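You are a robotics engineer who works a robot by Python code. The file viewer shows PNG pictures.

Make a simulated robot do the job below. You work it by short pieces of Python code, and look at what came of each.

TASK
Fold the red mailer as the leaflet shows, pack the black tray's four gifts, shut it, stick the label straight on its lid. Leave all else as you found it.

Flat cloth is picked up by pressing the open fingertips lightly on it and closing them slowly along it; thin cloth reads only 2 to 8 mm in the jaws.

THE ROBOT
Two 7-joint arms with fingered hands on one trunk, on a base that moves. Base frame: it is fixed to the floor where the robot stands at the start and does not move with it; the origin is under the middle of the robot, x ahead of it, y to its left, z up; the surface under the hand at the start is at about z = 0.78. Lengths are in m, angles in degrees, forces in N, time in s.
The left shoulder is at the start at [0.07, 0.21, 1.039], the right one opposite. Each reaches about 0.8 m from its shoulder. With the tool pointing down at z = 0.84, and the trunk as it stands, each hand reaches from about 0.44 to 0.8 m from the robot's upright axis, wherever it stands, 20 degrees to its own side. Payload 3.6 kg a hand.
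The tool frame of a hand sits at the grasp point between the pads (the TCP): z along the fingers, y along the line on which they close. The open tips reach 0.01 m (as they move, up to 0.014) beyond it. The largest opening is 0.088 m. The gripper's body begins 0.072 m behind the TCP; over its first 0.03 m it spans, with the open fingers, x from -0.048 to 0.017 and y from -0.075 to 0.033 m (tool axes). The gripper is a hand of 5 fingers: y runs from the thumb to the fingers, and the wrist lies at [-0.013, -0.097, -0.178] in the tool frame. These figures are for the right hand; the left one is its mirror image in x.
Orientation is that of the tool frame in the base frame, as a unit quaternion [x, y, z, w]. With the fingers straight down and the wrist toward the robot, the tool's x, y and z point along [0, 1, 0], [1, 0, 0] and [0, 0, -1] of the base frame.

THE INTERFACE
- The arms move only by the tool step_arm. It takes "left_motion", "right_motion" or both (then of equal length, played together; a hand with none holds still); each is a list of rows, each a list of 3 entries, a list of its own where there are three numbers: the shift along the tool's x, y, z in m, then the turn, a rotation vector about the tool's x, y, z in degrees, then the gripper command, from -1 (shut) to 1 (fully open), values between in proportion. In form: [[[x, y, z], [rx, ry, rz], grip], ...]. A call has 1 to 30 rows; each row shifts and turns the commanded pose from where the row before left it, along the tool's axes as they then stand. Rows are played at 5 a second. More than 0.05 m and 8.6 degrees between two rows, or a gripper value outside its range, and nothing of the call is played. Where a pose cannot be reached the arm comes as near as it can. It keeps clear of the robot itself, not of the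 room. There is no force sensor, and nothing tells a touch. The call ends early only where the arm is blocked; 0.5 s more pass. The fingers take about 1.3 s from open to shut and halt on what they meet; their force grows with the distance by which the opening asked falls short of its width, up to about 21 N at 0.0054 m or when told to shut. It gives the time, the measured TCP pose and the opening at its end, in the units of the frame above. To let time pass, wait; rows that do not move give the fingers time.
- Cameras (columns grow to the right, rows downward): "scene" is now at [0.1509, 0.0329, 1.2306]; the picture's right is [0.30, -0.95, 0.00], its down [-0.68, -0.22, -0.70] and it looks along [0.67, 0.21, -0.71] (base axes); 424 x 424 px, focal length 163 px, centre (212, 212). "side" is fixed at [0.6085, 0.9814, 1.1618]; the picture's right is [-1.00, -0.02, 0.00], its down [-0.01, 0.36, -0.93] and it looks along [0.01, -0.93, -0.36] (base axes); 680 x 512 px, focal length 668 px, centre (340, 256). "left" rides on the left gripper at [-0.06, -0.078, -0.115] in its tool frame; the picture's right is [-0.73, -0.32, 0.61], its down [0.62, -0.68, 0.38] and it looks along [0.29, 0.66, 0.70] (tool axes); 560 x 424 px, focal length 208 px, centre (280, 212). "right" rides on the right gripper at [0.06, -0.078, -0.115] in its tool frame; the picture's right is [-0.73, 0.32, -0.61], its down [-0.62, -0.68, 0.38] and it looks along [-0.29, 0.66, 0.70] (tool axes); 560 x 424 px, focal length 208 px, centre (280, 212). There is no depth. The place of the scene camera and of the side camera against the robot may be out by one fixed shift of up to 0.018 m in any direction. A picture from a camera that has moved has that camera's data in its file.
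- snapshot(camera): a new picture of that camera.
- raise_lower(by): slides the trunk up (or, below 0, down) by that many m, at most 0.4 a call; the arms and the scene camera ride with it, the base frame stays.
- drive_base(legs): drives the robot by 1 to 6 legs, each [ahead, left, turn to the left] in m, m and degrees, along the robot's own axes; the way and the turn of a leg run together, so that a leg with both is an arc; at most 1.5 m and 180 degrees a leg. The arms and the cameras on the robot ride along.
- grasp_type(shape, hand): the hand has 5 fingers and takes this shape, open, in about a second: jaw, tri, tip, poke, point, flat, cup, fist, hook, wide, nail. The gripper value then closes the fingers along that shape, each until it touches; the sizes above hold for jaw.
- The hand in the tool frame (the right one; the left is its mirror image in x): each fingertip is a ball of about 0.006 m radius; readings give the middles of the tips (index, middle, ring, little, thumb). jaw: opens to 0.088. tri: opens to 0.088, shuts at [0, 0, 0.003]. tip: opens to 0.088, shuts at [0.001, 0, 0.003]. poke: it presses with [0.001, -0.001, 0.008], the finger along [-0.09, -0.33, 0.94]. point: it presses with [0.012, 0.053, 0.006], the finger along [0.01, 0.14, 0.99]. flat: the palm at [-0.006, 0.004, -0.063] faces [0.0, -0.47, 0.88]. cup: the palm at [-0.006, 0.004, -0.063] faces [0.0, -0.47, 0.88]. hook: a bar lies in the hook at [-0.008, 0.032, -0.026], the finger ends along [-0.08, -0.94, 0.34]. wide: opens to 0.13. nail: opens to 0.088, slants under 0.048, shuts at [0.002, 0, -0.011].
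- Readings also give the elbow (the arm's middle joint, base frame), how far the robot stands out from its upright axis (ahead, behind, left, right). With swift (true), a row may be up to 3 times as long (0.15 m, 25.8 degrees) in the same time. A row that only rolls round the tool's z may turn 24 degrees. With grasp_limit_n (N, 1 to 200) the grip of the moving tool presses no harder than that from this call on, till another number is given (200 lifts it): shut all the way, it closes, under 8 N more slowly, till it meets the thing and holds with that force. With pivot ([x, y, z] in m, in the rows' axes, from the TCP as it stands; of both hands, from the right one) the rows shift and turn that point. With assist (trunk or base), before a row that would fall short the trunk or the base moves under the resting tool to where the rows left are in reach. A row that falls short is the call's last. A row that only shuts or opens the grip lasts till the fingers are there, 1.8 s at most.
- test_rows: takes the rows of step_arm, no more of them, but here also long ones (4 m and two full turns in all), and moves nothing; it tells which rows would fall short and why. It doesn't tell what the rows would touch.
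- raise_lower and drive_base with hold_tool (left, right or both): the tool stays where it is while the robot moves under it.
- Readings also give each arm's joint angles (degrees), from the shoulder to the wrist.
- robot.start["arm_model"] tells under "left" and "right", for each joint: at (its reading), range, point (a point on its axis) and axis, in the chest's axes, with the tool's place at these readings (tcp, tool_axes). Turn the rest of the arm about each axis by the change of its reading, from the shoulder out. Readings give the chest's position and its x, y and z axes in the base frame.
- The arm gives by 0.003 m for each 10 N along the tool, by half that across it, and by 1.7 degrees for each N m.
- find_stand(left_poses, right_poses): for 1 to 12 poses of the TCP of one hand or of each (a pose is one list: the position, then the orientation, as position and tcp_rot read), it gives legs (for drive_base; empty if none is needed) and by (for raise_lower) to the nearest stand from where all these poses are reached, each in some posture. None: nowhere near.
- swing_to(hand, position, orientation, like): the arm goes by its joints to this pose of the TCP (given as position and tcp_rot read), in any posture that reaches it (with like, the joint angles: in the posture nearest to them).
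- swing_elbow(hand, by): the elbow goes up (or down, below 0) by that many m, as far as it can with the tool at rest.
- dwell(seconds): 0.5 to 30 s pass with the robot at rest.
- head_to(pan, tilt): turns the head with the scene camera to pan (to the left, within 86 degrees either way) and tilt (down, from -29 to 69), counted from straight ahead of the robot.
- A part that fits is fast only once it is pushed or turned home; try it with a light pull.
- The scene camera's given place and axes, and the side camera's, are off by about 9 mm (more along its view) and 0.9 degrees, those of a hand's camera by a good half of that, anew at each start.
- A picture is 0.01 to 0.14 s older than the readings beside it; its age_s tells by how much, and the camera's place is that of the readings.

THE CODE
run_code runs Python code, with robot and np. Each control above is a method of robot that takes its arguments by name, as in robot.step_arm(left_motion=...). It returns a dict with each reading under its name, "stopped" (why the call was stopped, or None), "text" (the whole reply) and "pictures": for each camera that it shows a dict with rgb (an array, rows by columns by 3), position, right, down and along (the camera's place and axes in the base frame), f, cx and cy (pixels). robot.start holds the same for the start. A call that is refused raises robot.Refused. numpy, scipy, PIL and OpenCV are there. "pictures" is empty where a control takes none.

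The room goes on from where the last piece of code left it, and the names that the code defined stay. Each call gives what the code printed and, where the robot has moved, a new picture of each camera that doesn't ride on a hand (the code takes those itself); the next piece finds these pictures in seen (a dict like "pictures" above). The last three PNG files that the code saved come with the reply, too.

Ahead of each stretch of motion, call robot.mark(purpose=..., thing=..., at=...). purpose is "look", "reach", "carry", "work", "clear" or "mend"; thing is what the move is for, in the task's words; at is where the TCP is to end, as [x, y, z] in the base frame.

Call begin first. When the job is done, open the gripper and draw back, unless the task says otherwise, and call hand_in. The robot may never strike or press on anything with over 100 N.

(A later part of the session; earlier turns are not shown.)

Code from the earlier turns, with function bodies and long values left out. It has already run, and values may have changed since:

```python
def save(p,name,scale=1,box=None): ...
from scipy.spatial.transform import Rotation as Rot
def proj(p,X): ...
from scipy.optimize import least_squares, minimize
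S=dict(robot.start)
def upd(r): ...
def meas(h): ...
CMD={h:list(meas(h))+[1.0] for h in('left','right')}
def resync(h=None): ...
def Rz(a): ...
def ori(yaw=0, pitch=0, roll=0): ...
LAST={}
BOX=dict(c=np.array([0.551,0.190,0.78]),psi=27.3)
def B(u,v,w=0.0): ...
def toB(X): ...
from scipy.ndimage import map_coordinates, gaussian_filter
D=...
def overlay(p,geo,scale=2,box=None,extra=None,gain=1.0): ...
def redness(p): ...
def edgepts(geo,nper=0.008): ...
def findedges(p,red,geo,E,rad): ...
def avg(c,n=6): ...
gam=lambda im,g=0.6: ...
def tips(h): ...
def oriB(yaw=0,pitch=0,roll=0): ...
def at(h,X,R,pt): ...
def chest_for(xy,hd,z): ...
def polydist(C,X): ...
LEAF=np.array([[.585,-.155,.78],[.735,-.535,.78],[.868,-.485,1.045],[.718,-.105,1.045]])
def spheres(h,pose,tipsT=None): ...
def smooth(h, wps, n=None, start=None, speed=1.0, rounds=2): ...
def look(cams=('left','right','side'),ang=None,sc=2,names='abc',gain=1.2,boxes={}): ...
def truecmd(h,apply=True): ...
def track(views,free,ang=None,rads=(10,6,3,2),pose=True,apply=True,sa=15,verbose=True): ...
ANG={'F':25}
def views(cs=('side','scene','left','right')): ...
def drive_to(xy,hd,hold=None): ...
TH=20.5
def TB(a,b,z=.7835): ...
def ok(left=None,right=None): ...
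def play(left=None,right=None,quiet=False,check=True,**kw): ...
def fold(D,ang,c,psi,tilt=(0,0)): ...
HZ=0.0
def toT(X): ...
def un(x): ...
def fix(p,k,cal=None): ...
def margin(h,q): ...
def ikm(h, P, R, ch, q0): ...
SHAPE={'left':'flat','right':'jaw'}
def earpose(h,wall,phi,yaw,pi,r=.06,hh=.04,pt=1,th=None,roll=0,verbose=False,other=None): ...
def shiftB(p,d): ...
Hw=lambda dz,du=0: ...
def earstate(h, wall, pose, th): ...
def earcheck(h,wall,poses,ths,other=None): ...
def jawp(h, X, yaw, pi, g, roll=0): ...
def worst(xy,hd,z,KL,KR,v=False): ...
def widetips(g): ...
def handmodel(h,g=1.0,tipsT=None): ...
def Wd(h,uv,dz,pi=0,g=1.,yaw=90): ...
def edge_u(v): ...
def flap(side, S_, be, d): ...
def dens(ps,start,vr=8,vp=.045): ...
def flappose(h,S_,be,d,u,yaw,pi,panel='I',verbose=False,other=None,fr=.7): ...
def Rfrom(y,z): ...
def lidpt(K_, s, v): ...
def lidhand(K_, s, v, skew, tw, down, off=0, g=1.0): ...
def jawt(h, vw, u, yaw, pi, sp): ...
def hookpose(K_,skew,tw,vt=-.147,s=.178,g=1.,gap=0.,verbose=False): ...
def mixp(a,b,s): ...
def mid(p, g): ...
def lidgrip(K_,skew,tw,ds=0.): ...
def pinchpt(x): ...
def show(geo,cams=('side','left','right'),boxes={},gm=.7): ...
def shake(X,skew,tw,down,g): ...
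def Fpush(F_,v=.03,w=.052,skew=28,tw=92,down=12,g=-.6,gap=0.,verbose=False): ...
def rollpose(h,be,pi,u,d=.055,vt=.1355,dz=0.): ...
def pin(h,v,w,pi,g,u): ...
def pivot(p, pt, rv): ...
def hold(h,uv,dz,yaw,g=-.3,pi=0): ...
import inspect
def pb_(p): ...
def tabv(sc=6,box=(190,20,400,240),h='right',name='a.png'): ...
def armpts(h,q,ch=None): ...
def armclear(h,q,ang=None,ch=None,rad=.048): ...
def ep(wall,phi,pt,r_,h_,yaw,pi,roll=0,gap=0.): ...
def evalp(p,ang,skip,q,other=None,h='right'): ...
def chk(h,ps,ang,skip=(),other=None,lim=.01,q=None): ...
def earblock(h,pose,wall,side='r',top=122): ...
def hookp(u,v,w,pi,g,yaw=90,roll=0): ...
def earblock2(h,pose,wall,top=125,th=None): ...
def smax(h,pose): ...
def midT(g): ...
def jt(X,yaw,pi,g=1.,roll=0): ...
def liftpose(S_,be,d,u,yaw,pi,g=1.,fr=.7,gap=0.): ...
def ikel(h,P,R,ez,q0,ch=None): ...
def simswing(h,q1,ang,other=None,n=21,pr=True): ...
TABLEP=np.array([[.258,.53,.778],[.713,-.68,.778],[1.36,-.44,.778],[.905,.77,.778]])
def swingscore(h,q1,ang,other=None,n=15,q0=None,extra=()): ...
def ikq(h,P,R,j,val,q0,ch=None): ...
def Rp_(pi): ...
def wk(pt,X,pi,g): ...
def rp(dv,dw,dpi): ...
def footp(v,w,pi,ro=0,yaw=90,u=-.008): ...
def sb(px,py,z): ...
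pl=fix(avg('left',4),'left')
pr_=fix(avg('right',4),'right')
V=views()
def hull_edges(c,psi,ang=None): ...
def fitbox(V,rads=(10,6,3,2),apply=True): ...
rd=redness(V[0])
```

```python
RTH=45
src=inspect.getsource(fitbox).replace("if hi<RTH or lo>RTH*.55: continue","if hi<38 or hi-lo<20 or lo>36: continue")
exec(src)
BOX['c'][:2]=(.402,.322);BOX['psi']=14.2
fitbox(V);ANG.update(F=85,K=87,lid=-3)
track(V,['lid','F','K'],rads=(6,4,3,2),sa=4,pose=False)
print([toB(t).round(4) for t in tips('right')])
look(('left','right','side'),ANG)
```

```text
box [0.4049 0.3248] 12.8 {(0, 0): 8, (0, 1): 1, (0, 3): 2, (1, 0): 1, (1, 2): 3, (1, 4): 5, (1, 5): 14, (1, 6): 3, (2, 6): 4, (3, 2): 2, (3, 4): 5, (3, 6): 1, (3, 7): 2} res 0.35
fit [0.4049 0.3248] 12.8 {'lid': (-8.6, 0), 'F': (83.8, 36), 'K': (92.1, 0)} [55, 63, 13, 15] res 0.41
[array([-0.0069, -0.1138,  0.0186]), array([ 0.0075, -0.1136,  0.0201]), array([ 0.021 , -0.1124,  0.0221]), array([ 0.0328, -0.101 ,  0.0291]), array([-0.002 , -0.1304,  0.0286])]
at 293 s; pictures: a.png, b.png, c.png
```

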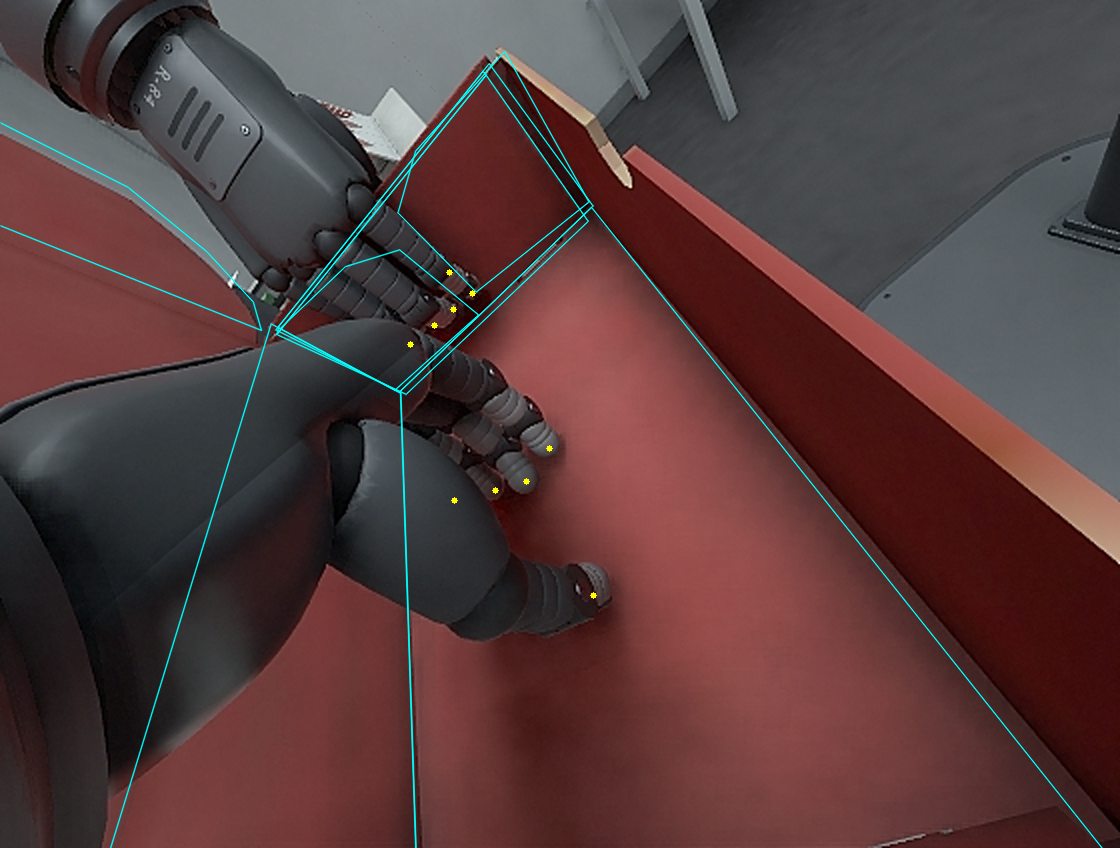

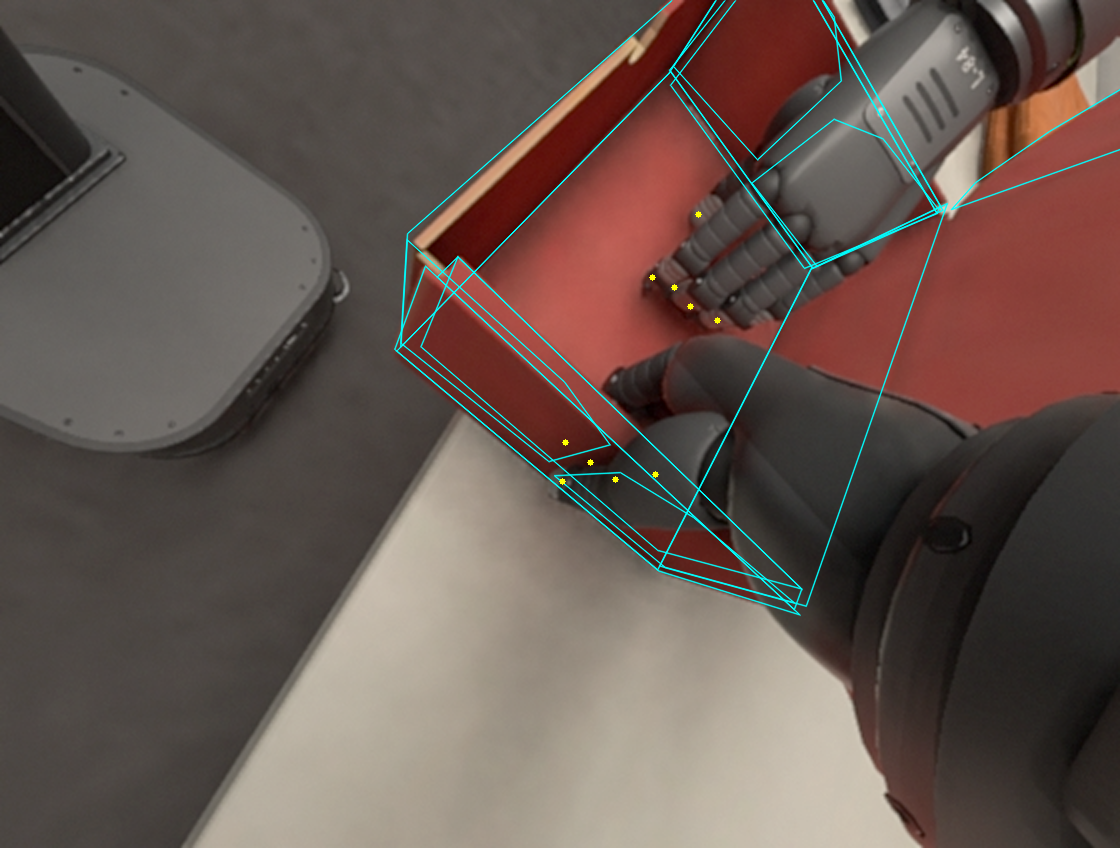

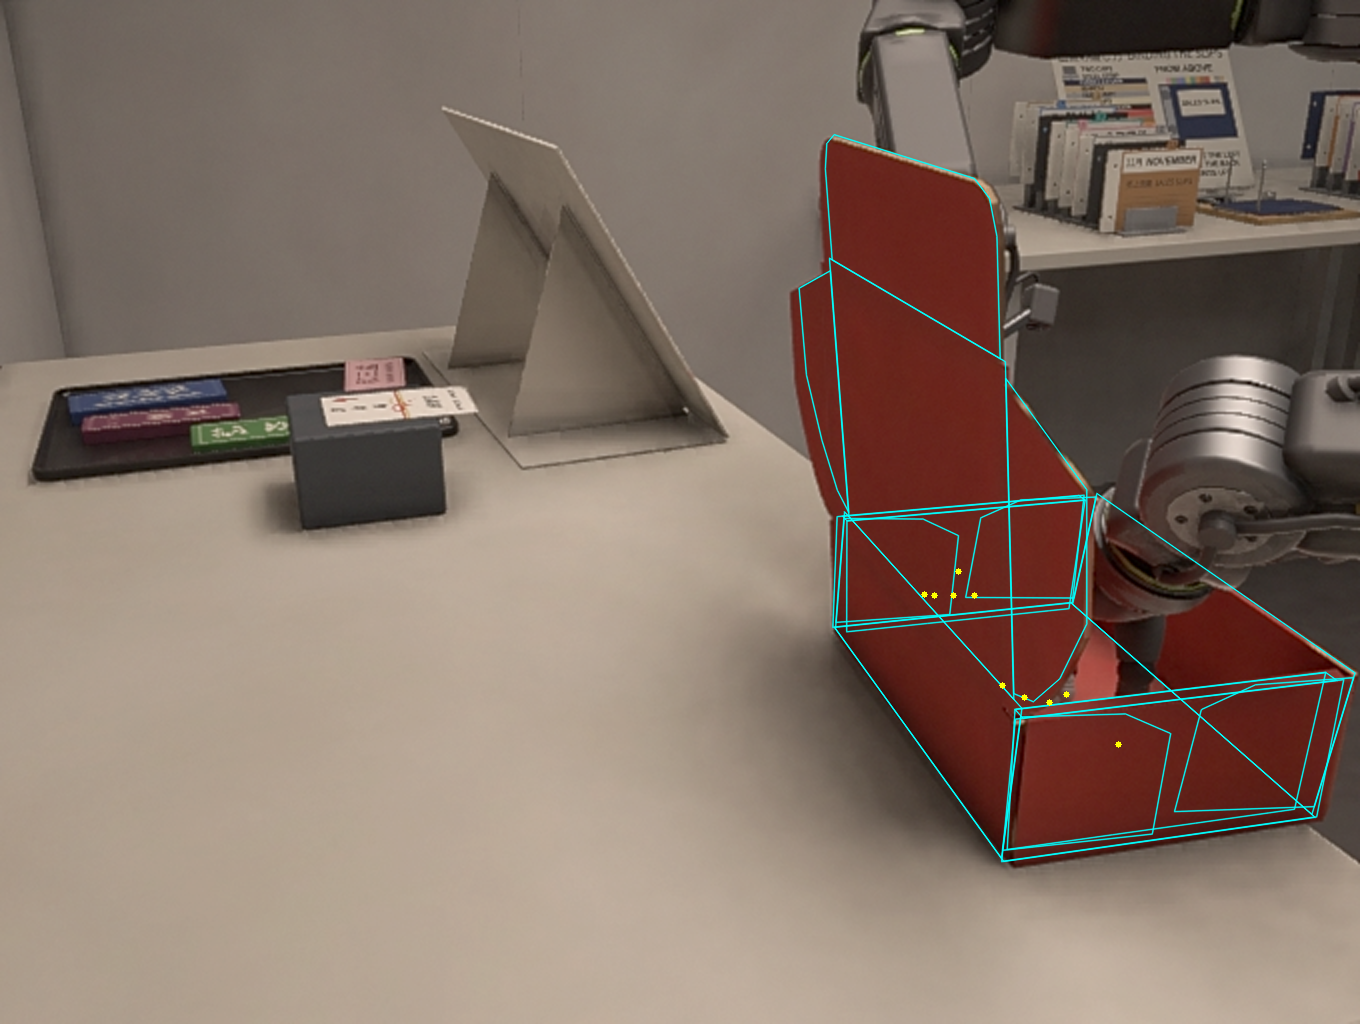

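```python
BOX['c'][:2]=(.4025,.3255);BOX['psi']=13.7;ANG.update(F=85,K=88,lid=-4.2)
def T3(a,b,z): return TB(a,b,z)
def oriT(yaw=0,pitch=0,roll=0): return Rz(TH)@ori(yaw,pitch,roll)
def boxpolys(a0,a1,b0,b1,z0,z1):
    return [np.array([T3(a0,b0,z1),T3(a1,b0,z1),T3(a1,b1,z1),T3(a0,b1,z1)])]+[np.array([T3(*p,z0),T3(*q_,z0),T3(*q_,z1),T3(*p,z1)]) for p,q_ in(((a0,b0),(a1,b0)),((a1,b0),(a1,b1)),((a1,b1),(a0,b1)),((a0,b1),(a0,b0)))]
OBST={'leaf':[LEAF,np.array([T3(.19,-.78,1.0),T3(.19,-1.14,1.0),T3(.256,-1.14,.78),T3(.256,-.78,.78)]),np.array([T3(.066,-.78,.78),T3(.19,-.78,1.0),T3(.256,-.78,.78)])],
      'block':boxpolys(.287,.432,-.79,-.66,.78,.858),'table':[TABLEP]}
def scene_clear(h,pose,q,ch,geo=None,skip=()):
    C,r,n=spheres(h,pose);A_=armpts(h,q,ch);out={}
    ob=dict(OBST)
    if geo is not None: ob['box']=[v[0] for v in geo.values()]
    for k,Ps in ob.items():
        if k in skip: continue
        out[k]=(min((polydist(C,X)-r).min() for X in Ps),min(polydist(A_,X).min()-.05 for X in Ps))
    return out
def torso_clear(ch,geo=None):
    pts=np.array([[x,y,z] for x in(-.1,.02,.13) for y in(-.17,-.08,0,.08,.17) for z in(-.22,-.1,0)])@ch[1].T+ch[0]
    Ps=OBST['leaf']+([v[0] for v in geo.values()] if geo is not None else [])
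    return min(polydist(pts,X).min() for X in Ps)
SH0=dict(SHAPE);SHAPE['left']='jaw'
GP_={'green':(T3(.44,-.90,.79),oriT(-90,0),.8),'purple':(T3(.53,-.964,.79),oriT(-90,0),.4),'blue':(T3(.535,-1.033,.79),oriT(-90,0),.8),'pink':(T3(.323,-1.07,.787),oriT(-178,0),.7)}
def evalstand(a,b,hd,z,poses,h='left',geo=None,pr=False,q0s=([50,30,-70,90,80,-55,-40],[20,40,-30,80,20,-20,0],[70,30,-90,70,100,-50,-70])):
    ch=chest_for(T3(a,b,0)[:2],TH+hd,z);sc=[]
    for k,p in poses.items():
        best=None
        for q0 in q0s:
            q,e=ikm(h,p[0],p[1],ch,np.array(q0,float));c=scene_clear(h,p,q,ch,geo);cl=min([v[1] for v in c.values()]+[c['leaf'][0]])
            s=min(margin(h,q).min()/20,cl/.05,1.2)-e
            if best is None or s>best[0]: best=(s,q,e,cl)
            if s>1: break
        sc.append(best[0])
        if pr: print(k,best[1].round(),round(best[2],1),'clear',round(best[3],3))
    t=torso_clear(ch,geo)
    if pr: print('torso',round(t,3))
    return np.array(sc+[min(t/.05,1.2)])
for a,b,hd,z in[(-.03,-.72,-40,1.25),(-.05,-.80,-30,1.27),(-.05,-.85,-20,1.3),(-.05,-.72,-55,1.22)]:
    print(a,b,hd,z,evalstand(a,b,hd,z,GP_,pr=True).round(2))
SHAPE.update(SH0)
```

```text
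green [ 21.  40. -45.  92.  56. -47. -21.] 0.0 clear 0.033
purple [ 46.  32. -64.  60.  81. -41. -39.] 0.0 clear 0.096
blue [ 54.  16. -67.  36.  89. -40. -49.] 0.0 clear 0.096
pink [  61.  -13.  -96.   11.  118.  -77. -123.] 6.9 clear 0.013
torso 0.071
-0.03 -0.72 -40 1.25 [ 0.66  1.2   1.2  -6.65  1.2 ]
green [ 36.  44. -67.  85.  74. -36. -33.] 0.0 clear 0.033
purple [ 46.  24. -62.  49.  88. -45. -57.] 0.0 clear 0.096
blue [ 56.   4. -58.  15.  93. -46. -73.] 0.1 clear 0.079
pink [  59.  -15. -103.   11.  120.  -79. -129.] 3.5 clear 0.013
torso 0.068
-0.05 -0.8 -30 1.27 [ 0.66  1.2   0.58 -3.42  1.2 ]
green [ 37.  35. -69.  74.  81. -39. -50.] 0.0 clear 0.033
purple [ 50.   8. -58.  24.  93. -49. -80.] 0.0 clear 0.076
blue [ 54.  -4. -60.  11.  95. -40. -82.] 15.2 clear 0.08
pink [  53.  -20.  -90.   11.  100.  -77. -133.] 10.6 clear 0.013
torso 0.088
-0.05 -0.85 -20 1.3 [  0.66   1.11 -14.76 -10.48   1.2 ]
green [  8.  65. -38. 104.  62. -34.  -8.] 0.0 clear 0.033
purple [ 34.  55. -53.  77.  84. -38. -31.] 0.0 clear 0.096
blue [ 43.  44. -56.  63.  82. -41. -33.] 0.0 clear 0.096
pink [  74.   21. -117.   54.  140.  -62. -112.] 0.0 clear 0.013
torso 0.032
-0.05 -0.72 -55 1.22 [0.66 1.2  1.2  0.26 0.65]
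at 293 s; pictures: none, as the robot has not moved
```

```python
SHAPE['left']='jaw'
def rollY(R,deg): return R@Rot.from_rotvec([0,np.radians(deg),0]).as_matrix()
def posesfor(ba,bb,pinkroll=0):
    P_=dict(GP_);P_['pink']=(GP_['pink'][0],rollY(oriT(-178,0),pinkroll),.7)
    P_['place']=(T3(ba,bb,.80),oriT(0,0),.8);P_['over']=(T3(ba-.02,bb-.05,.93),oriT(-15,0),.8)
    return P_
print(rollY(oriT(-178,0),20)[:,2]@Rz(TH))
for ba,bb in((.42,-.41),):
    geo=fold(D,ANG,T3(ba,bb,.7835),TH)[0]
    for a,b,hd,z in[(-.04,-.72,-35,1.22),(-.06,-.74,-45,1.22),(-.06,-.80,-45,1.25),(-.04,-.80,-35,1.26),(-.075,-.78,-55,1.24)]:
        print('---',ba,bb,a,b,hd,z);print(evalstand(a,b,hd,z,posesfor(ba,bb,20),geo=geo,pr=True,q0s=([50,30,-70,90,80,-55,-40],[0,70,-40,110,80,-30,-40],[70,30,-90,70,100,-50,-70])).round(2))
SHAPE.update(SH0)
```

```text
[ 0.01193633 -0.34181179 -0.93969262]
--- 0.42 -0.41 -0.04 -0.72 -35 1.22
green [ 29.  37. -48.  91.  58. -52. -22.] 0.0 clear 0.033
purple [ 52.  26. -67.  56.  83. -44. -40.] 0.0 clear 0.089
blue [ 59.   6. -62.  26.  87. -46. -55.] 0.0 clear 0.079
pink [  68.    1. -108.   43.  135.  -58. -128.] 0.0 clear 0.014
place [  33.  104. -108.  117.  -29.  -37.  145.] 0.0 clear 0.027
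over [  49.  130. -103.  139.    6.  -21.   92.] 0.0 clear 0.133
torso 0.069
[0.66 1.2  1.17 0.27 0.54 0.25 1.2 ]
--- 0.42 -0.41 -0.06 -0.74 -45 1.22
green [ 18.  53. -41.  98.  65. -44. -21.] 0.0 clear 0.033
purple [ 43.  43. -57.  67.  83. -44. -39.] 0.0 clear 0.085
blue [ 52.  30. -61.  50.  85. -44. -43.] 0.0 clear 0.084
pink [  62.   24.  -92.   63.  118.  -56. -119.] 0.0 clear 0.014
place [-12. 104. -88. 110. 132.  48.   4.] 0.0 clear 0.027
over [  0. 131. -97. 131. 114.  42.   3.] 0.0 clear 0.133
torso 0.053
[0.66 1.2  1.2  0.27 0.54 0.64 1.05]
--- 0.42 -0.41 -0.06 -0.8 -45 1.25
green [  9.  59. -40.  98.  72. -35. -29.] 0.0 clear 0.033
purple [ 37.  50. -59.  70.  92. -38. -46.] 0.0 clear 0.096
blue [ 43.  37. -57.  57.  86. -42. -46.] 0.0 clear 0.084
pink [  53.   33.  -85.   73.  109.  -56. -118.] 0.0 clear 0.014
place [-24.  96. -84.  95. 123.  50.  18.] 0.0 clear 0.027
over [  11.  124. -109.  118.  102.   41.   10.] 0.0 clear 0.133
torso 0.043
[0.66 1.2  1.2  0.27 0.54 1.16 0.86]
--- 0.42 -0.41 -0.04 -0.8 -35 1.26
green [ 19.  46. -46.  93.  66. -43. -31.] 0.0 clear 0.033
purple [ 43.  35. -63.  63.  86. -42. -47.] 0.0 clear 0.096
blue [ 49.  22. -63.  46.  86. -43. -51.] 0.0 clear 0.089
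pink [  57.   17.  -93.   62.  113.  -56. -122.] 0.0 clear 0.014
place [-17.  97. -76.  99. 127.  40.   0.] 0.0 clear 0.027
over [  26.  124. -103.  123.  114.   23.  -13.] 0.0 clear 0.133
torso 0.042
[0.66 1.2  1.2  0.27 0.54 1.05 0.84]
--- 0.42 -0.41 -0.075 -0.78 -55 1.24
green [ -2.  72. -35. 100.  78. -24. -24.] 0.0 clear 0.033
purple [ 30.  61. -56.  74. 100. -33. -47.] 0.0 clear 0.096
blue [ 35.  48. -47.  62.  87. -42. -44.] 0.0 clear 0.08
pink [  51.   44.  -83.   78.  113.  -53. -118.] 0.0 clear 0.014
place [   4.   94. -122.   93.  124.   57.   27.] 0.0 clear 0.027
over [  10.  123. -122.  116.  101.   51.   17.] 0.0 clear 0.133
torso 0.05
[0.66 1.2  1.2  0.27 0.54 1.2  1.  ]
at 293 s; pictures: none, as the robot has not moved
```

```python
SHAPE['left']='jaw'
def evalpath(a,b,hd,z,ba,bb,yawp,pr=True):
    ch=chest_for(T3(a,b,0)[:2],TH+hd,z);geo=fold(D,ANG,T3(ba,bb,.7835),TH)[0]
    pk=GP_['blue'];up=(pk[0]+[0,0,.13],pk[1],.8);ov=(T3(ba-.03,bb-.12,.93),oriT(yawp-20,0),.8);ov2=(T3(ba-.01,bb,.91),oriT(yawp,0),.8);pl_=(T3(ba,bb,.80),oriT(yawp,0),.8)
    q,e=ikm('left',pk[0],pk[1],ch,np.array([50,30,-70,60,85,-45,-45.]));out=[]
    ps=smooth('left',[up,ov,ov2,pl_],start=pk,speed=1.6)
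    for i,p in enumerate([pk]+ps):
        q,e=ikm('left',p[0],p[1],ch,q);out.append(q)
        if pr and (i%3==0 or i==len(ps)): print('  ',q.round(),round(e,1),{k:np.round(v,3).tolist() for k,v in scene_clear('left',p,q,ch,geo,skip=('table',)).items() if min(v)<.04})
    pk=posesfor(0,0,20)['pink'];q,e=ikm('left',pk[0],pk[1],ch,np.array([60,20,-90,60,115,-55,-120.]))
    print('  pink',q.round(),round(e,1),'torso',round(torso_clear(ch,geo),3))
for st_ in[(-.01,-.80,-25,1.27),(-.03,-.80,-32,1.25)]:
  for bx in[(.48,-.47,0),(.50,-.48,-90)]:
    print(st_,bx);evalpath(*st_,*bx)
SHAPE.update(SH0)
```

```text
(-0.01, -0.8, -25, 1.27) (0.48, -0.47, 0)
   [ 53.   6. -71.  34.  90. -41. -57.] 0.0 {}
   [ 56.  37. -73.  89.  66. -48.  -5.] 0.0 {}
   [ 39.  68. -66. 121.  42. -47.  36.] 0.0 {}
   [ 32.  99. -76. 132.  15. -35.  81.] 0.0 {}
   [ 38.  99. -96. 113.  -6. -29. 115.] 0.0 {'box': [0.029, 0.083]}
   [ 34.  89. -98. 102. -17. -29. 127.] 0.0 {'box': [0.007, 0.027]}
  pink [  58.    1. -101.   51.  118.  -56. -127.] 0.0 torso 0.062
(-0.01, -0.8, -25, 1.27) (0.5, -0.48, -90)
   [ 53.   6. -71.  34.  90. -41. -57.] 0.0 {}
   [ 58.  37. -73.  83.  84. -51. -33.] 0.0 {}
   [ 48.  67. -68. 102. 103. -52. -58.] 0.0 {}
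   [ 38.  91. -71.  97. 131. -54. -97.] 0.0 {}
   [   2.   73.  -38.   64.  134.  -57. -113.] 0.0 {'box': [0.007, 0.029]}
  pink [  58.    1. -101.   51.  118.  -56. -127.] 0.0 torso 0.062
(-0.03, -0.8, -32, 1.25) (0.48, -0.47, 0)
   [ 52.  20. -68.  48.  87. -42. -48.] 0.0 {}
   [ 54.  47. -68.  94.  69. -49.  -4.] 0.0 {}
   [ 38.  80. -64. 124.  45. -42.  40.] 0.0 {}
   [ 41. 109. -87. 132.  15. -30.  84.] 0.0 {}
   [  59.  109. -116.  113.   -2.  -25.  110.] 0.0 {'box': [0.029, 0.083]}
   [  56.   97. -122.  103.  -21.  -27.  135.] 0.0 {'box': [0.007, 0.027]}
  pink [  59.   14.  -96.   63.  114.  -56. -121.] 0.0 torso 0.041
(-0.03, -0.8, -32, 1.25) (0.5, -0.48, -90)
   [ 52.  20. -68.  48.  87. -42. -48.] 0.0 {}
   [ 55.  47. -67.  88.  86. -53. -32.] 0.0 {}
   [ 43.  78. -63. 104. 110. -51. -61.] 0.0 {}
   [  47.  100.  -82.   97.  139.  -54. -103.] 0.0 {}
   [ -25.   76.  -13.   64.  140.  -58. -116.] 0.0 {'box': [0.007, 0.029]}
  pink [  59.   14.  -96.   63.  114.  -56. -121.] 0.0 torso 0.041
at 293 s; pictures: none, as the robot has not moved
```

```python
RC=tuple(CMD['right']);g_=-.35
TP=lambda dw:(at('left',B(0,.1205,.0775+.007+dw),oriB(-90,0),widetips(g_)[4]),oriB(-90,0),g_)
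L0=tuple(CMD['left'])
LP=smooth('left',[shiftB(L0,(0,.004,.05)),shiftB(TP(.02),(0,-.03,0)),TP(.016),TP(.003)],speed=.9)+[TP(-.003),TP(-.007)]
chk('left',LP,ANG,other=RC,skip=('ARM',));print(ok(LP,[RC]))
robot.mark(purpose='work',thing='left inner wall: press its top down',at=LP[-1][0].round(3).tolist())
play(left=LP,right=[RC])
print([toB(t).round(4) for t in tips('left')])
look(('left','right','side'),None,boxes={'right':(280,0,520,200)})
```

```text
l 4 [0.    0.094 0.089] [  85.   47. -103.   89.  123.  -56.  -70.] 0.0 ['Sl~tht 5', 'Rl~tht 3', 'Il~tht 4']
  l 5 [0.    0.094 0.083] [  84.   47. -103.   89.  123.  -56.  -71.] 0.0 ['Sl~tht 0', 'Rl~tht -3', 'Il~tht -1']
  l 6 [0.    0.094 0.079] [  84.   47. -103.   89.  123.  -55.  -71.] 0.0 ['eFl~tht 8', 'eKl~tht 9', 'Sl~tht -2', 'Rl~tht -7', 'Il~tht -4']
OK
left pos [0.3798 0.4176 0.8668] err mm [-0.5  1.   4. ] deg [ 0.3 -0.3  0.6] open 0.043 q [ 62.  47. -69.  90. 103. -70. -63.]
right pos [0.4362 0.1876 0.8136] err mm [1.4 1.8 2.6] deg [2.5 0.6 0.1] open 0.0138 q [  90.   30. -117.   98.  -87.   46.  161.]
[array([-0.0049,  0.068 ,  0.0798]), array([0.0095, 0.0682, 0.0801]), array([0.0223, 0.068 , 0.0833]), array([0.0359, 0.066 , 0.0925]), array([-0.0007,  0.1241,  0.0817])]
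at 295 s; pictures: scene, side, a.png, b.png, c.png
```

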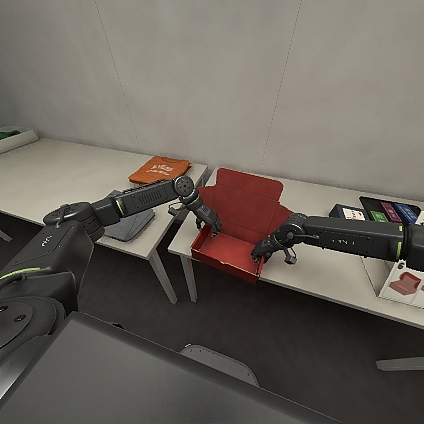

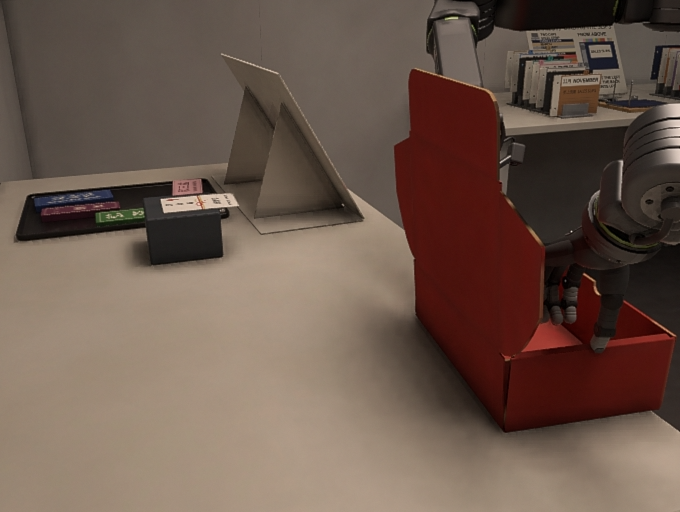

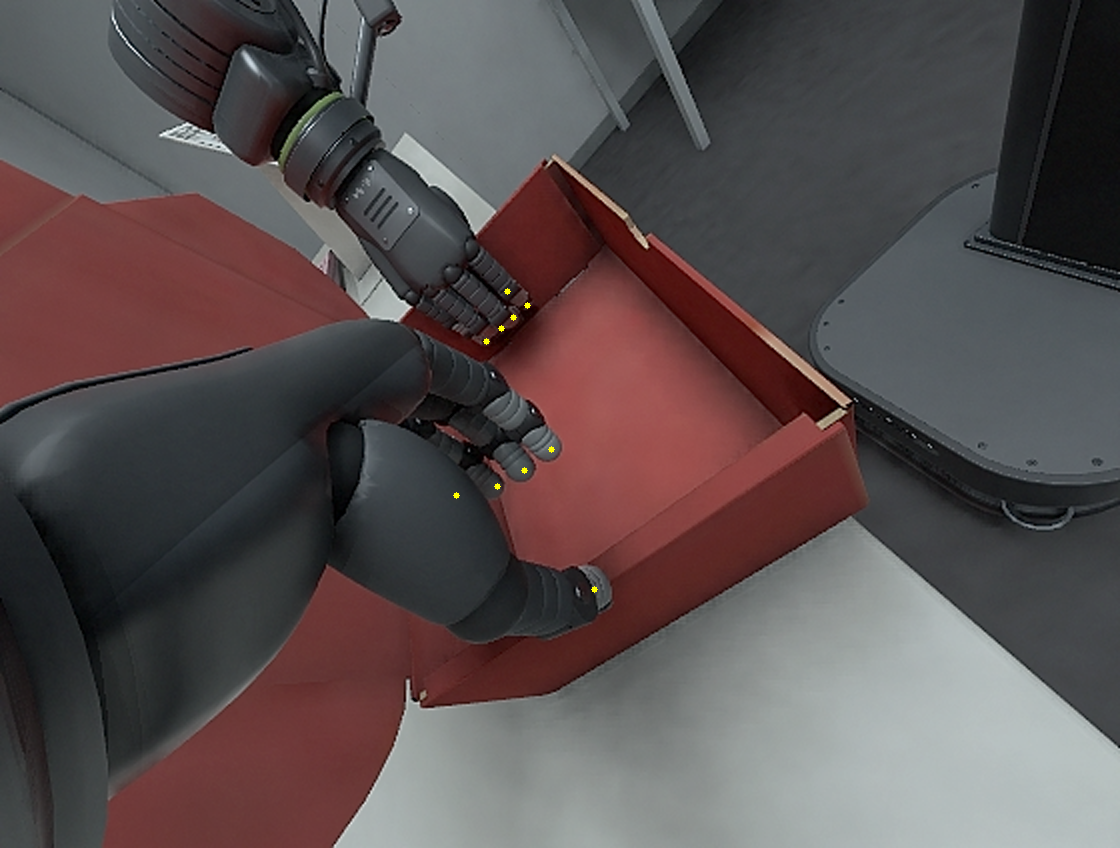

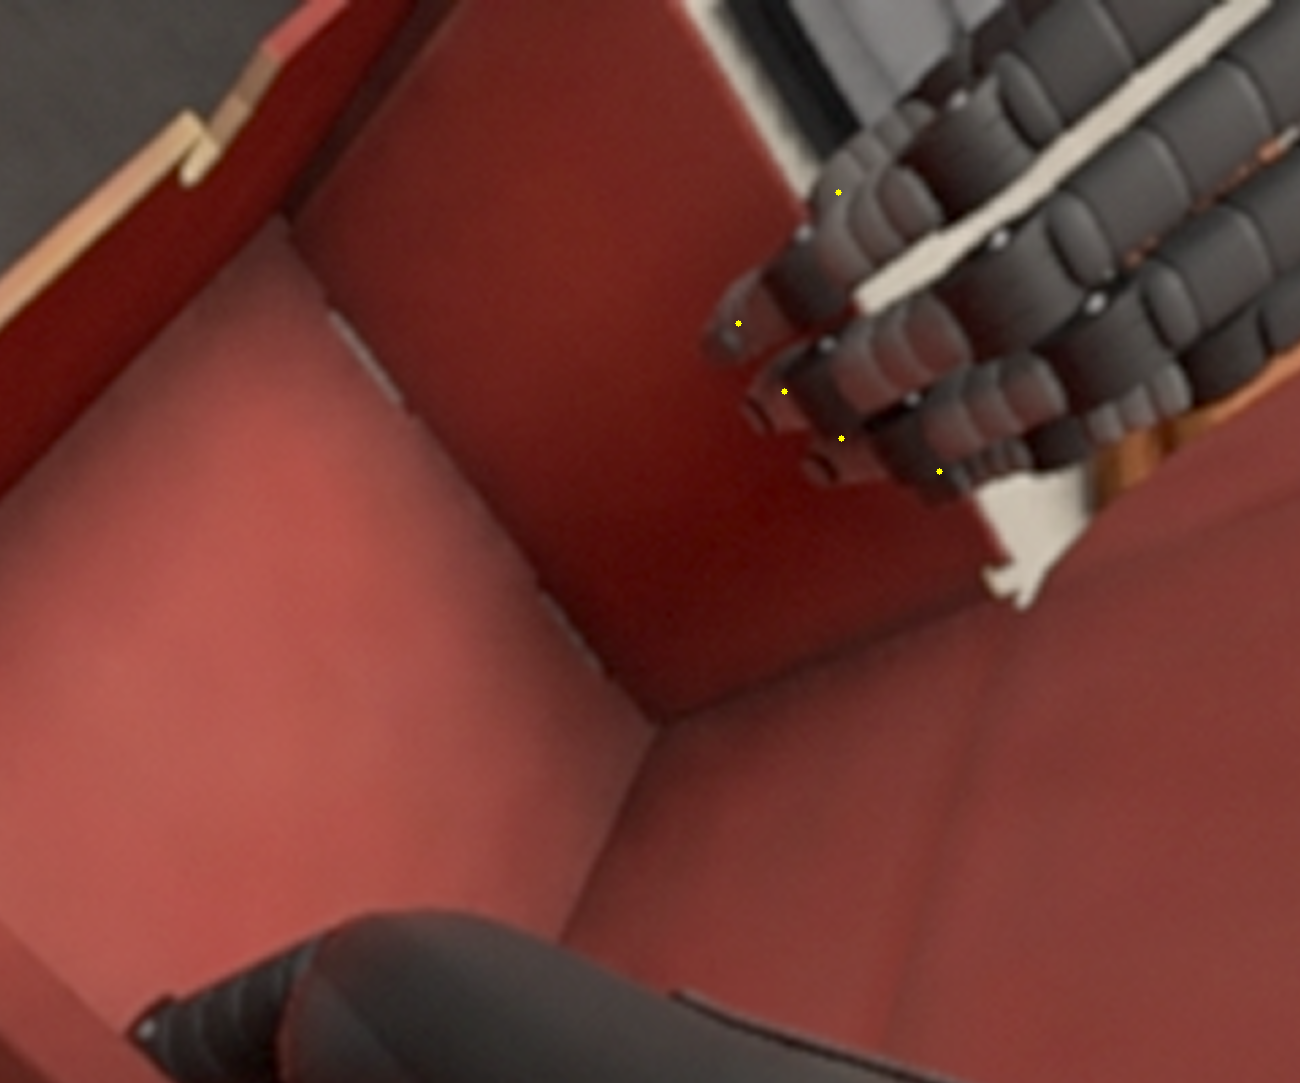

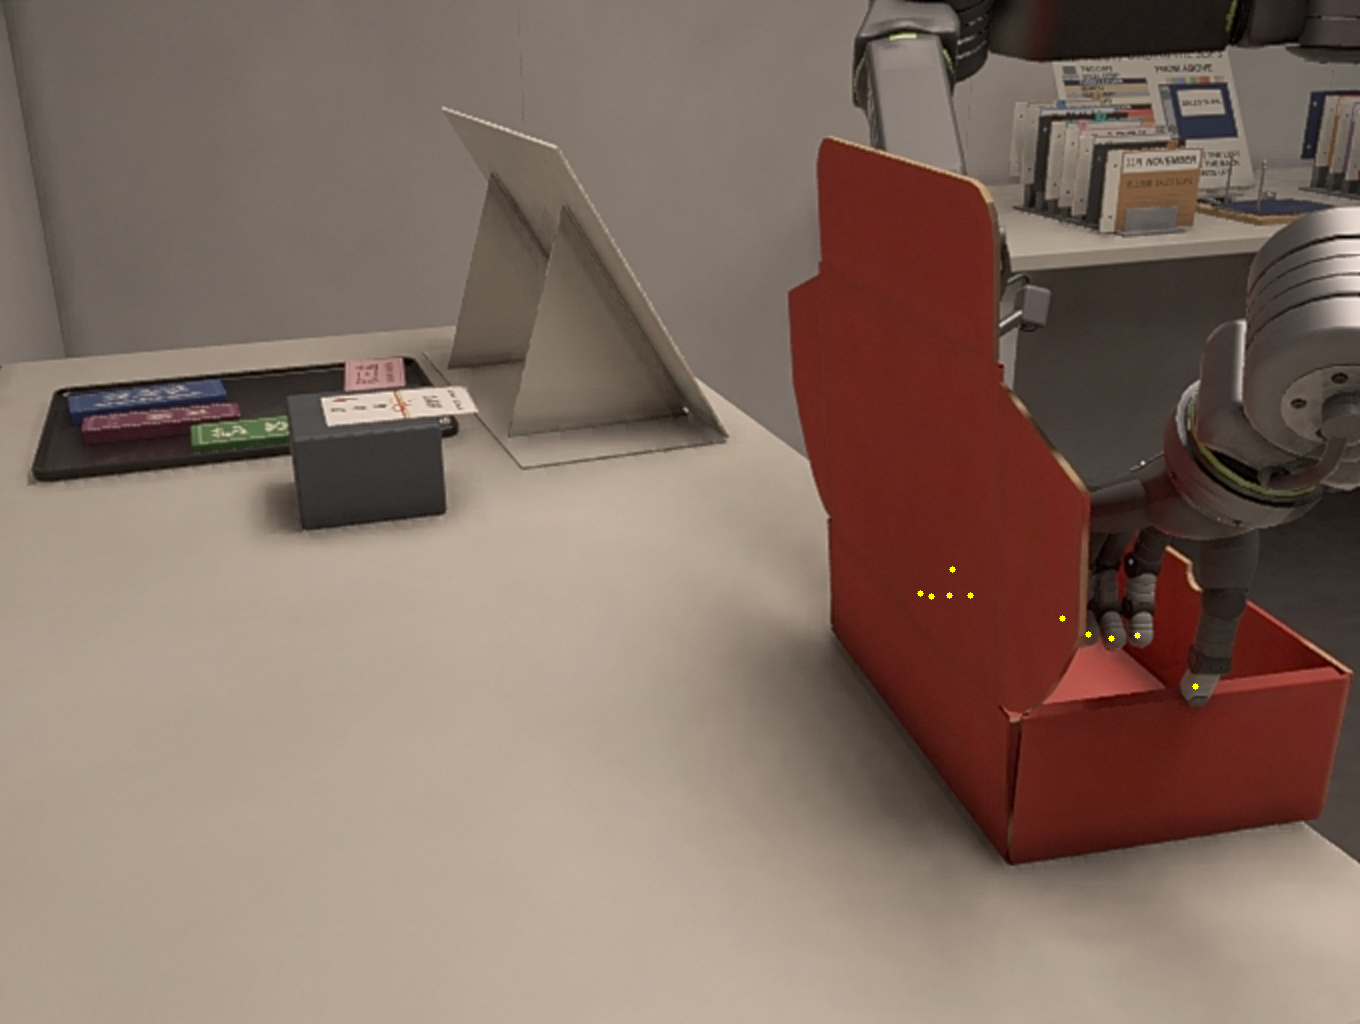

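```python
V=views();fitbox(V,apply=False)
pm,Rm=meas('right');RC=(pm+[0,0,.0],Rm,-1.)
LPN=(B(0,.119,.035),oriB(-90,4),-.35)
LP=[shiftB(TP(.008),(0,.004,0)),(B(0,.119,.088),oriB(-90,2),-.35),(B(0,.119,.062),oriB(-90,4),-.35),LPN,(LPN[0],LPN[1],-1.)]
chk('left',LP[:-1],ANG,other=RC,lim=.006);print(ok(LP,[RC]))
robot.mark(purpose='reach',thing='red mailer (left wall, to carry it)',at=LPN[0].round(3).tolist())
play(left=LP,right=[RC])
print(S['left_fingertips'],[toB(t).round(4) for t in tips('left')])
```

```text
box [0.4064 0.3219] 12.7 {(0, 0): 6, (0, 2): 1, (0, 3): 1, (1, 0): 1, (1, 2): 10, (1, 4): 6, (1, 5): 14, (1, 6): 5, (2, 1): 1, (2, 6): 5, (3, 2): 5, (3, 3): 1, (3, 4): 4, (3, 7): 2} res 0.32
OK
left pos [0.3742 0.4419 0.8184] err mm [-0.1  0.8 -0.1] deg [ 0.4 -0.1 -0.4] open 0.0061 q [ 55.  47. -67.  83. 107. -69. -75.]
right pos [0.4366 0.1879 0.8133] err mm [ 0.4  0.3 -0.3] deg [ 0.3  0.2 -0. ] open 0.0121 q [  90.   31. -117.   98.  -88.   46.  161.]
[[-0.0045, 0.0108, 0.0034], [0.0095, 0.0107, 0.0031], [0.0231, 0.0106, -0.0001], [0.0362, 0.011, -0.0105], [0.0003, -0.0058, 0.0015]] [array([-0.0045,  0.1088,  0.0322]), array([0.0095, 0.1089, 0.0325]), array([0.0231, 0.1091, 0.0357]), array([0.0362, 0.1092, 0.0462]), array([0.0004, 0.1255, 0.033 ])]
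at 299 s; pictures: scene, side
```

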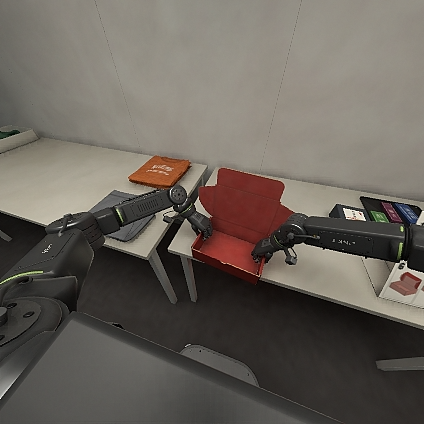

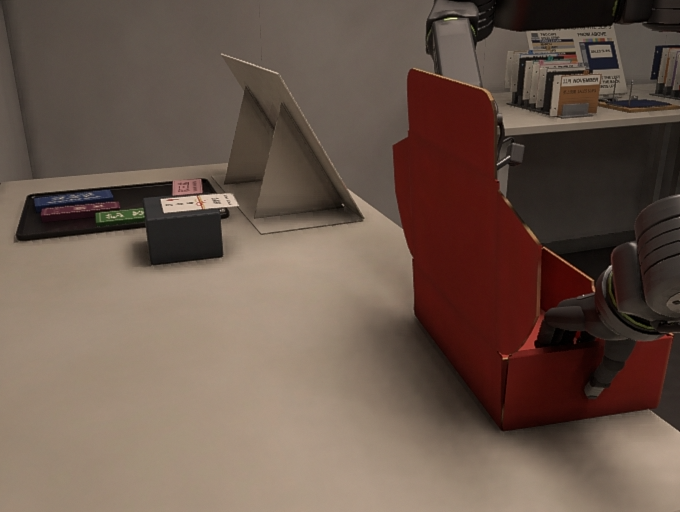

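```python
BOX['c'][:2]=(.404,.3225);BOX['psi']=13.4
def rigid(p,c,dpsi,d): Q=Rz(dpsi);return (c+Q@(p[0]-c)+np.array(d),Q@p[1],p[2])
LC,RC=tuple(CMD['left']),tuple(CMD['right'])
for dpsi,fw in((0,0),(7,0),(0,.05),(7,.05),(7,.09)):
    d=Rz(TH)@[fw,0,-.10]
    print(dpsi,fw,ok([rigid(LC,BOX['c'],dpsi*s,d*s) for s in(.25,.5,.75,1)],[rigid(RC,BOX['c'],dpsi*s,d*s) for s in(.25,.5,.75,1)]))
print(S['right_elbow'],S['left_elbow'],S['stands out'],S['chest position'],S['trunk travel left (down, up)'])
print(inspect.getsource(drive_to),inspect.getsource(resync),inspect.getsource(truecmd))
```

```text
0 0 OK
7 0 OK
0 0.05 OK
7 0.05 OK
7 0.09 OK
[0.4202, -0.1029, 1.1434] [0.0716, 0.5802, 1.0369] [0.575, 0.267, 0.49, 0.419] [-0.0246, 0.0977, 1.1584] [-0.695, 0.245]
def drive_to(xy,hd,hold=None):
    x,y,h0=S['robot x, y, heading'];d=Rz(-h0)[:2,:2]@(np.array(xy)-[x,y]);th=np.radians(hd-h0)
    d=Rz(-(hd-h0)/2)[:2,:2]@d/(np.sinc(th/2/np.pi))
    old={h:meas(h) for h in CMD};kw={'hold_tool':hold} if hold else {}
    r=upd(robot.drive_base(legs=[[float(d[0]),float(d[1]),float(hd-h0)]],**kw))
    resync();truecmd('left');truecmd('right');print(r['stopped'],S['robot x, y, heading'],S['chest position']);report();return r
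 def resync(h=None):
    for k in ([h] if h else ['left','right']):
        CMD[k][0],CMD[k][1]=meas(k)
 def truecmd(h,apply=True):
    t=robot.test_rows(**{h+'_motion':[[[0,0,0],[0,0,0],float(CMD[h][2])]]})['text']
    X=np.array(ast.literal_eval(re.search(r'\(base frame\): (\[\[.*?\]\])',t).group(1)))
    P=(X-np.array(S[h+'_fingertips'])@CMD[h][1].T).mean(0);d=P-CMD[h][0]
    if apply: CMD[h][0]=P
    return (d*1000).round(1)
at 299 s; pictures: scene, side
```

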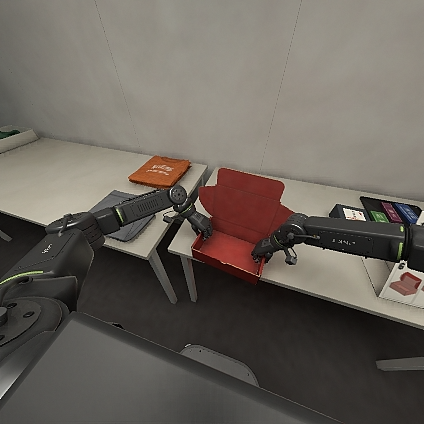

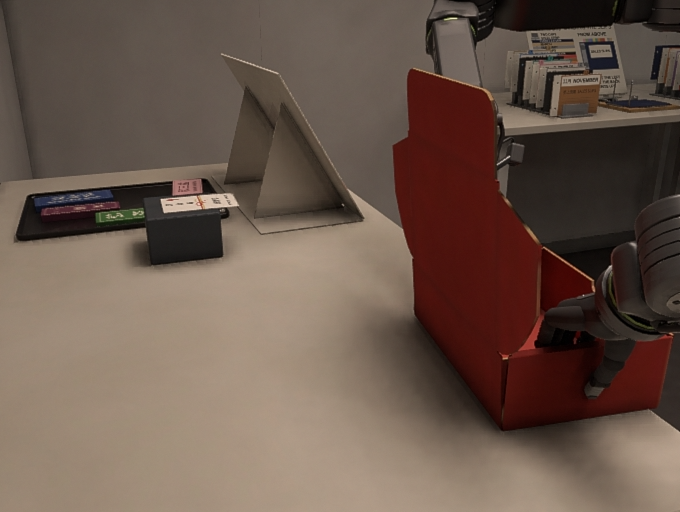

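```python
def relbox():
    pl,pr=meas('left')[0],meas('right')[0];d=pl-pr;a=np.degrees(np.arctan2(d[1],d[0]));return (pl+pr)/2,a
m0,a0=relbox();c0=BOX['c'].copy();ps0=BOX['psi']
def boxnow():
    m,a=relbox();return m+Rz(a-a0)@(c0-m0),ps0+a-a0
TGT=T3(.49,-.48,.7835)
robot.mark(purpose='carry',thing='red mailer (to the back of the table, near the gifts)',at=(TGT+[0,0,.03]).round(3).tolist())
r=upd(robot.raise_lower(by=.10));resync();print(r['stopped'],S['chest position'],S['left_opening'],S['right_opening'],boxnow())
x,y,hd=S['robot x, y, heading']
goal=np.array([x,y])+(T3(.40,-.48,0)-c0)[:2];print(toT([*goal,0]))
drive_to(goal,hd);print(boxnow(),toT(boxnow()[0]))
sd=fix(avg('side',6),'side');q=dict(sd);q['rgb']=gam(sd['rgb'],.65)
ch=(np.array(S['chest position']),np.array(S['chest axes']).T)
save(overlay(q,None,2,None,extra=np.array([[x_,y_,z_] for x_ in(0,.13) for y_ in(-.17,0,.17) for z_ in(-.22,-.3)])@ch[1].T+ch[0]),'a.png')
```

```text
None [-0.0229, 0.0967, 1.2578] 0.006 0.0121 (array([0.40389981, 0.32309996, 0.8833    ]), np.float64(13.401464830495527))
[-0.083 -0.542]
None [0.3707, -0.0039, 21.4] [0.377, -0.0015, 1.2572]
left pos [0.7718 0.3458 0.9191] err mm [-1.2  0.3  0.7] deg [0. 0. 0.] open 0.0055 q [ 56.  47. -68.  83. 108. -68. -75.]
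right pos [0.836  0.0919 0.9133] err mm [-1.2  0.2 -0.8] deg [0. 0. 0.] open 0.012 q [  91.   31. -118.   98.  -87.   46.  161.]
(array([0.80244861, 0.22644035, 0.88385   ]), np.float64(13.787650188205433)) [ 0.404 -0.475]
at 304 s; pictures: scene, side, a.png
```

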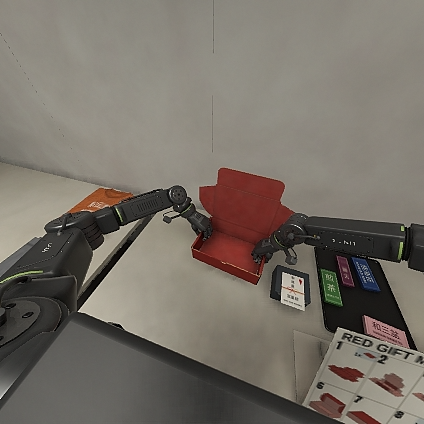

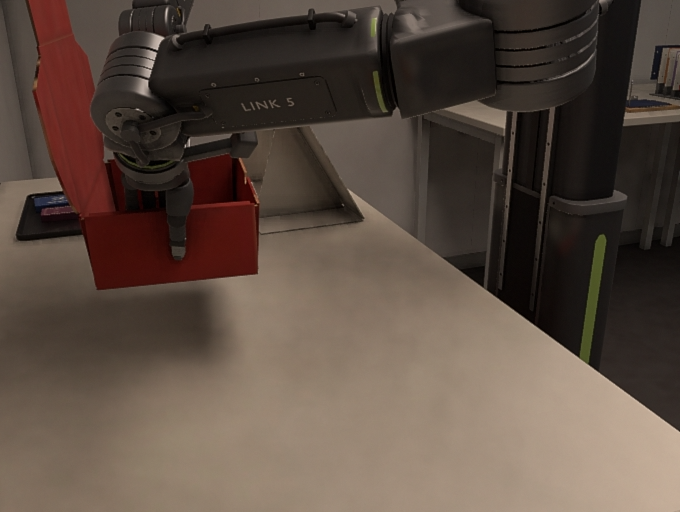

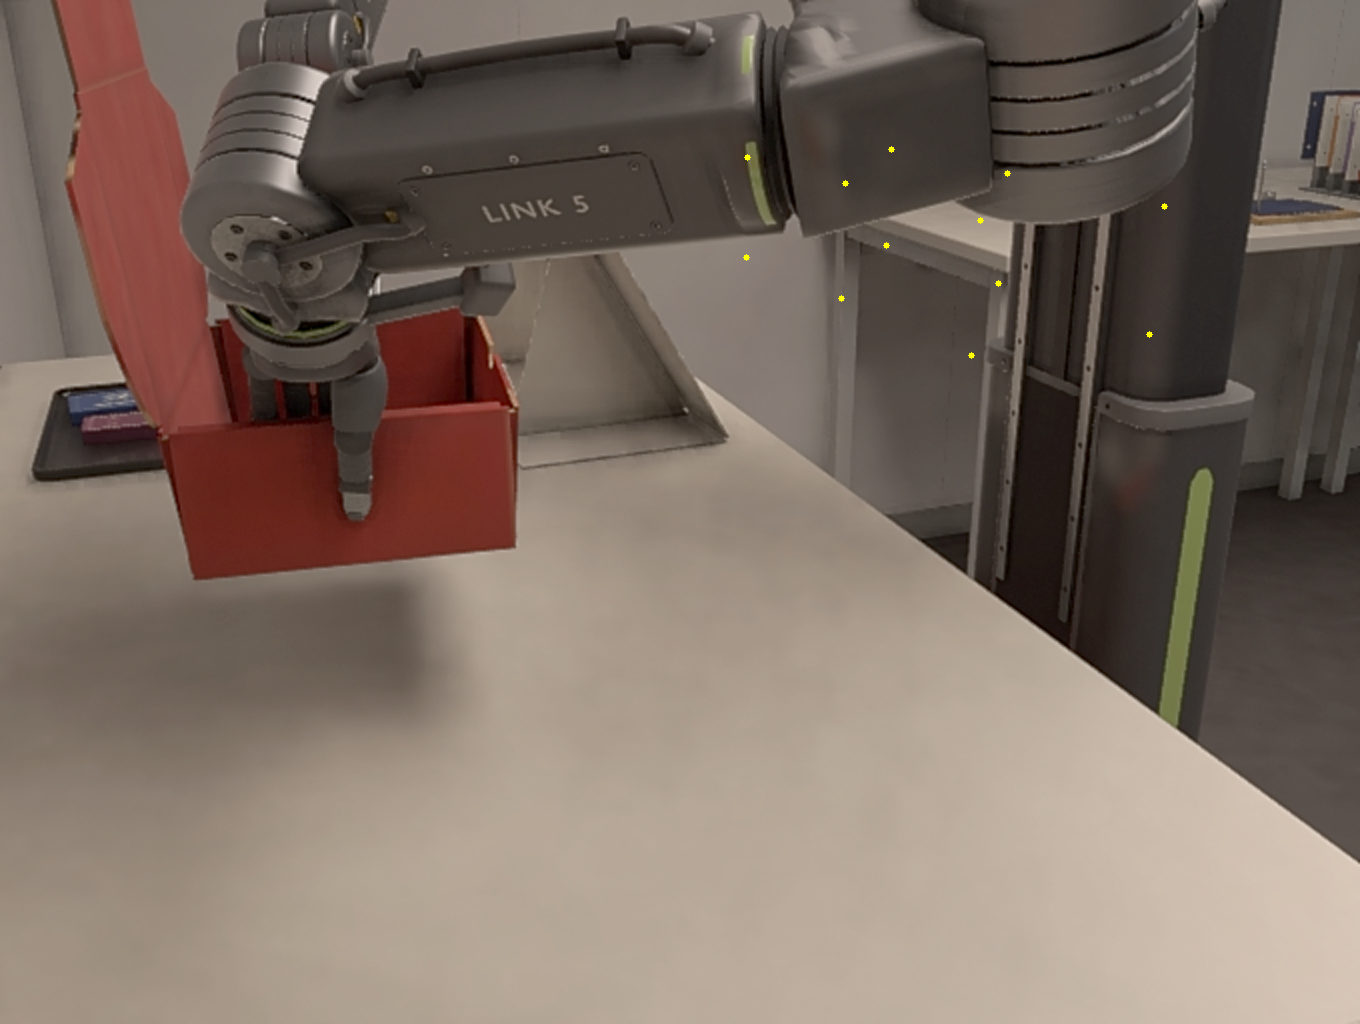

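```python
cN,pN=boxnow();LC,RC=tuple(CMD['left']),tuple(CMD['right'])
d=TGT-cN;d[2]=-.1005;dp=TH-pN
ss=[(.2,.08),(.45,.22),(.7,.42),(.9,.65),(1,.85),(1,.96),(1,1)]
LP=[rigid(LC,cN,dp*a,d*[a,a,b]) for a,b in ss];RP=[rigid(RC,cN,dp*a,d*[a,a,b]) for a,b in ss]
ch=(np.array(S['chest position']),np.array(S['chest axes']).T);q=np.array(S['right_joint angles'],float)
for p in RP[-2:]:
    q,e=ikm('right',p[0],p[1],None,q);print(q.round(),scene_clear('right',p,q,ch))
play(left=LP,right=RP)
BOX['c'][:2]=boxnow()[0][:2];BOX['psi']=boxnow()[1];print(BOX)
V=views();fitbox(V)
look(('left','right','side'),ANG)
```

```text
[  71.   13. -106.   48.  -73.   53.  117.] {'leaf': (np.float64(0.23127888043102698), np.float64(0.07503238639522937)), 'block': (np.float64(0.058060922422928686), np.float64(0.08144991352863677)), 'table': (np.float64(0.028310805000359936), np.float64(0.13698020673209382))}
[  71.   13. -106.   47.  -73.   53.  117.] {'leaf': (np.float64(0.2302676701523482), np.float64(0.07260395332289585)), 'block': (np.float64(0.057844948758153214), np.float64(0.07819981300915556)), 'table': (np.float64(0.024290805000359912), np.float64(0.13296005475727607))}
left pos [0.8423 0.3675 0.8175] err mm [ 0.4  0.7 -0.4] deg [ 0.1  0.2 -0.1] open 0.0056 q [ 54.  25. -66.  41. 107. -67. -94.]
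right pos [0.9347 0.1238 0.8139] err mm [-0.6  1.5  0.3] deg [0.4 0.  0. ] open 0.0122 q [  71.   14. -108.   48.  -71.   52.  117.]
{'c': array([0.88618912, 0.25302427, 0.7835    ]), 'psi': np.float64(20.361986900262693)}
box [0.8926 0.2545] 19.9 {(0, 1): 1, (0, 2): 2, (1, 0): 2, (1, 2): 2, (1, 4): 2, (1, 5): 14, (1, 6): 2, (2, 2): 1, (2, 6): 3, (3, 2): 3, (3, 6): 1, (3, 7): 2} res 0.48
at 307 s; pictures: scene, side, a.png, b.png, c.png
```

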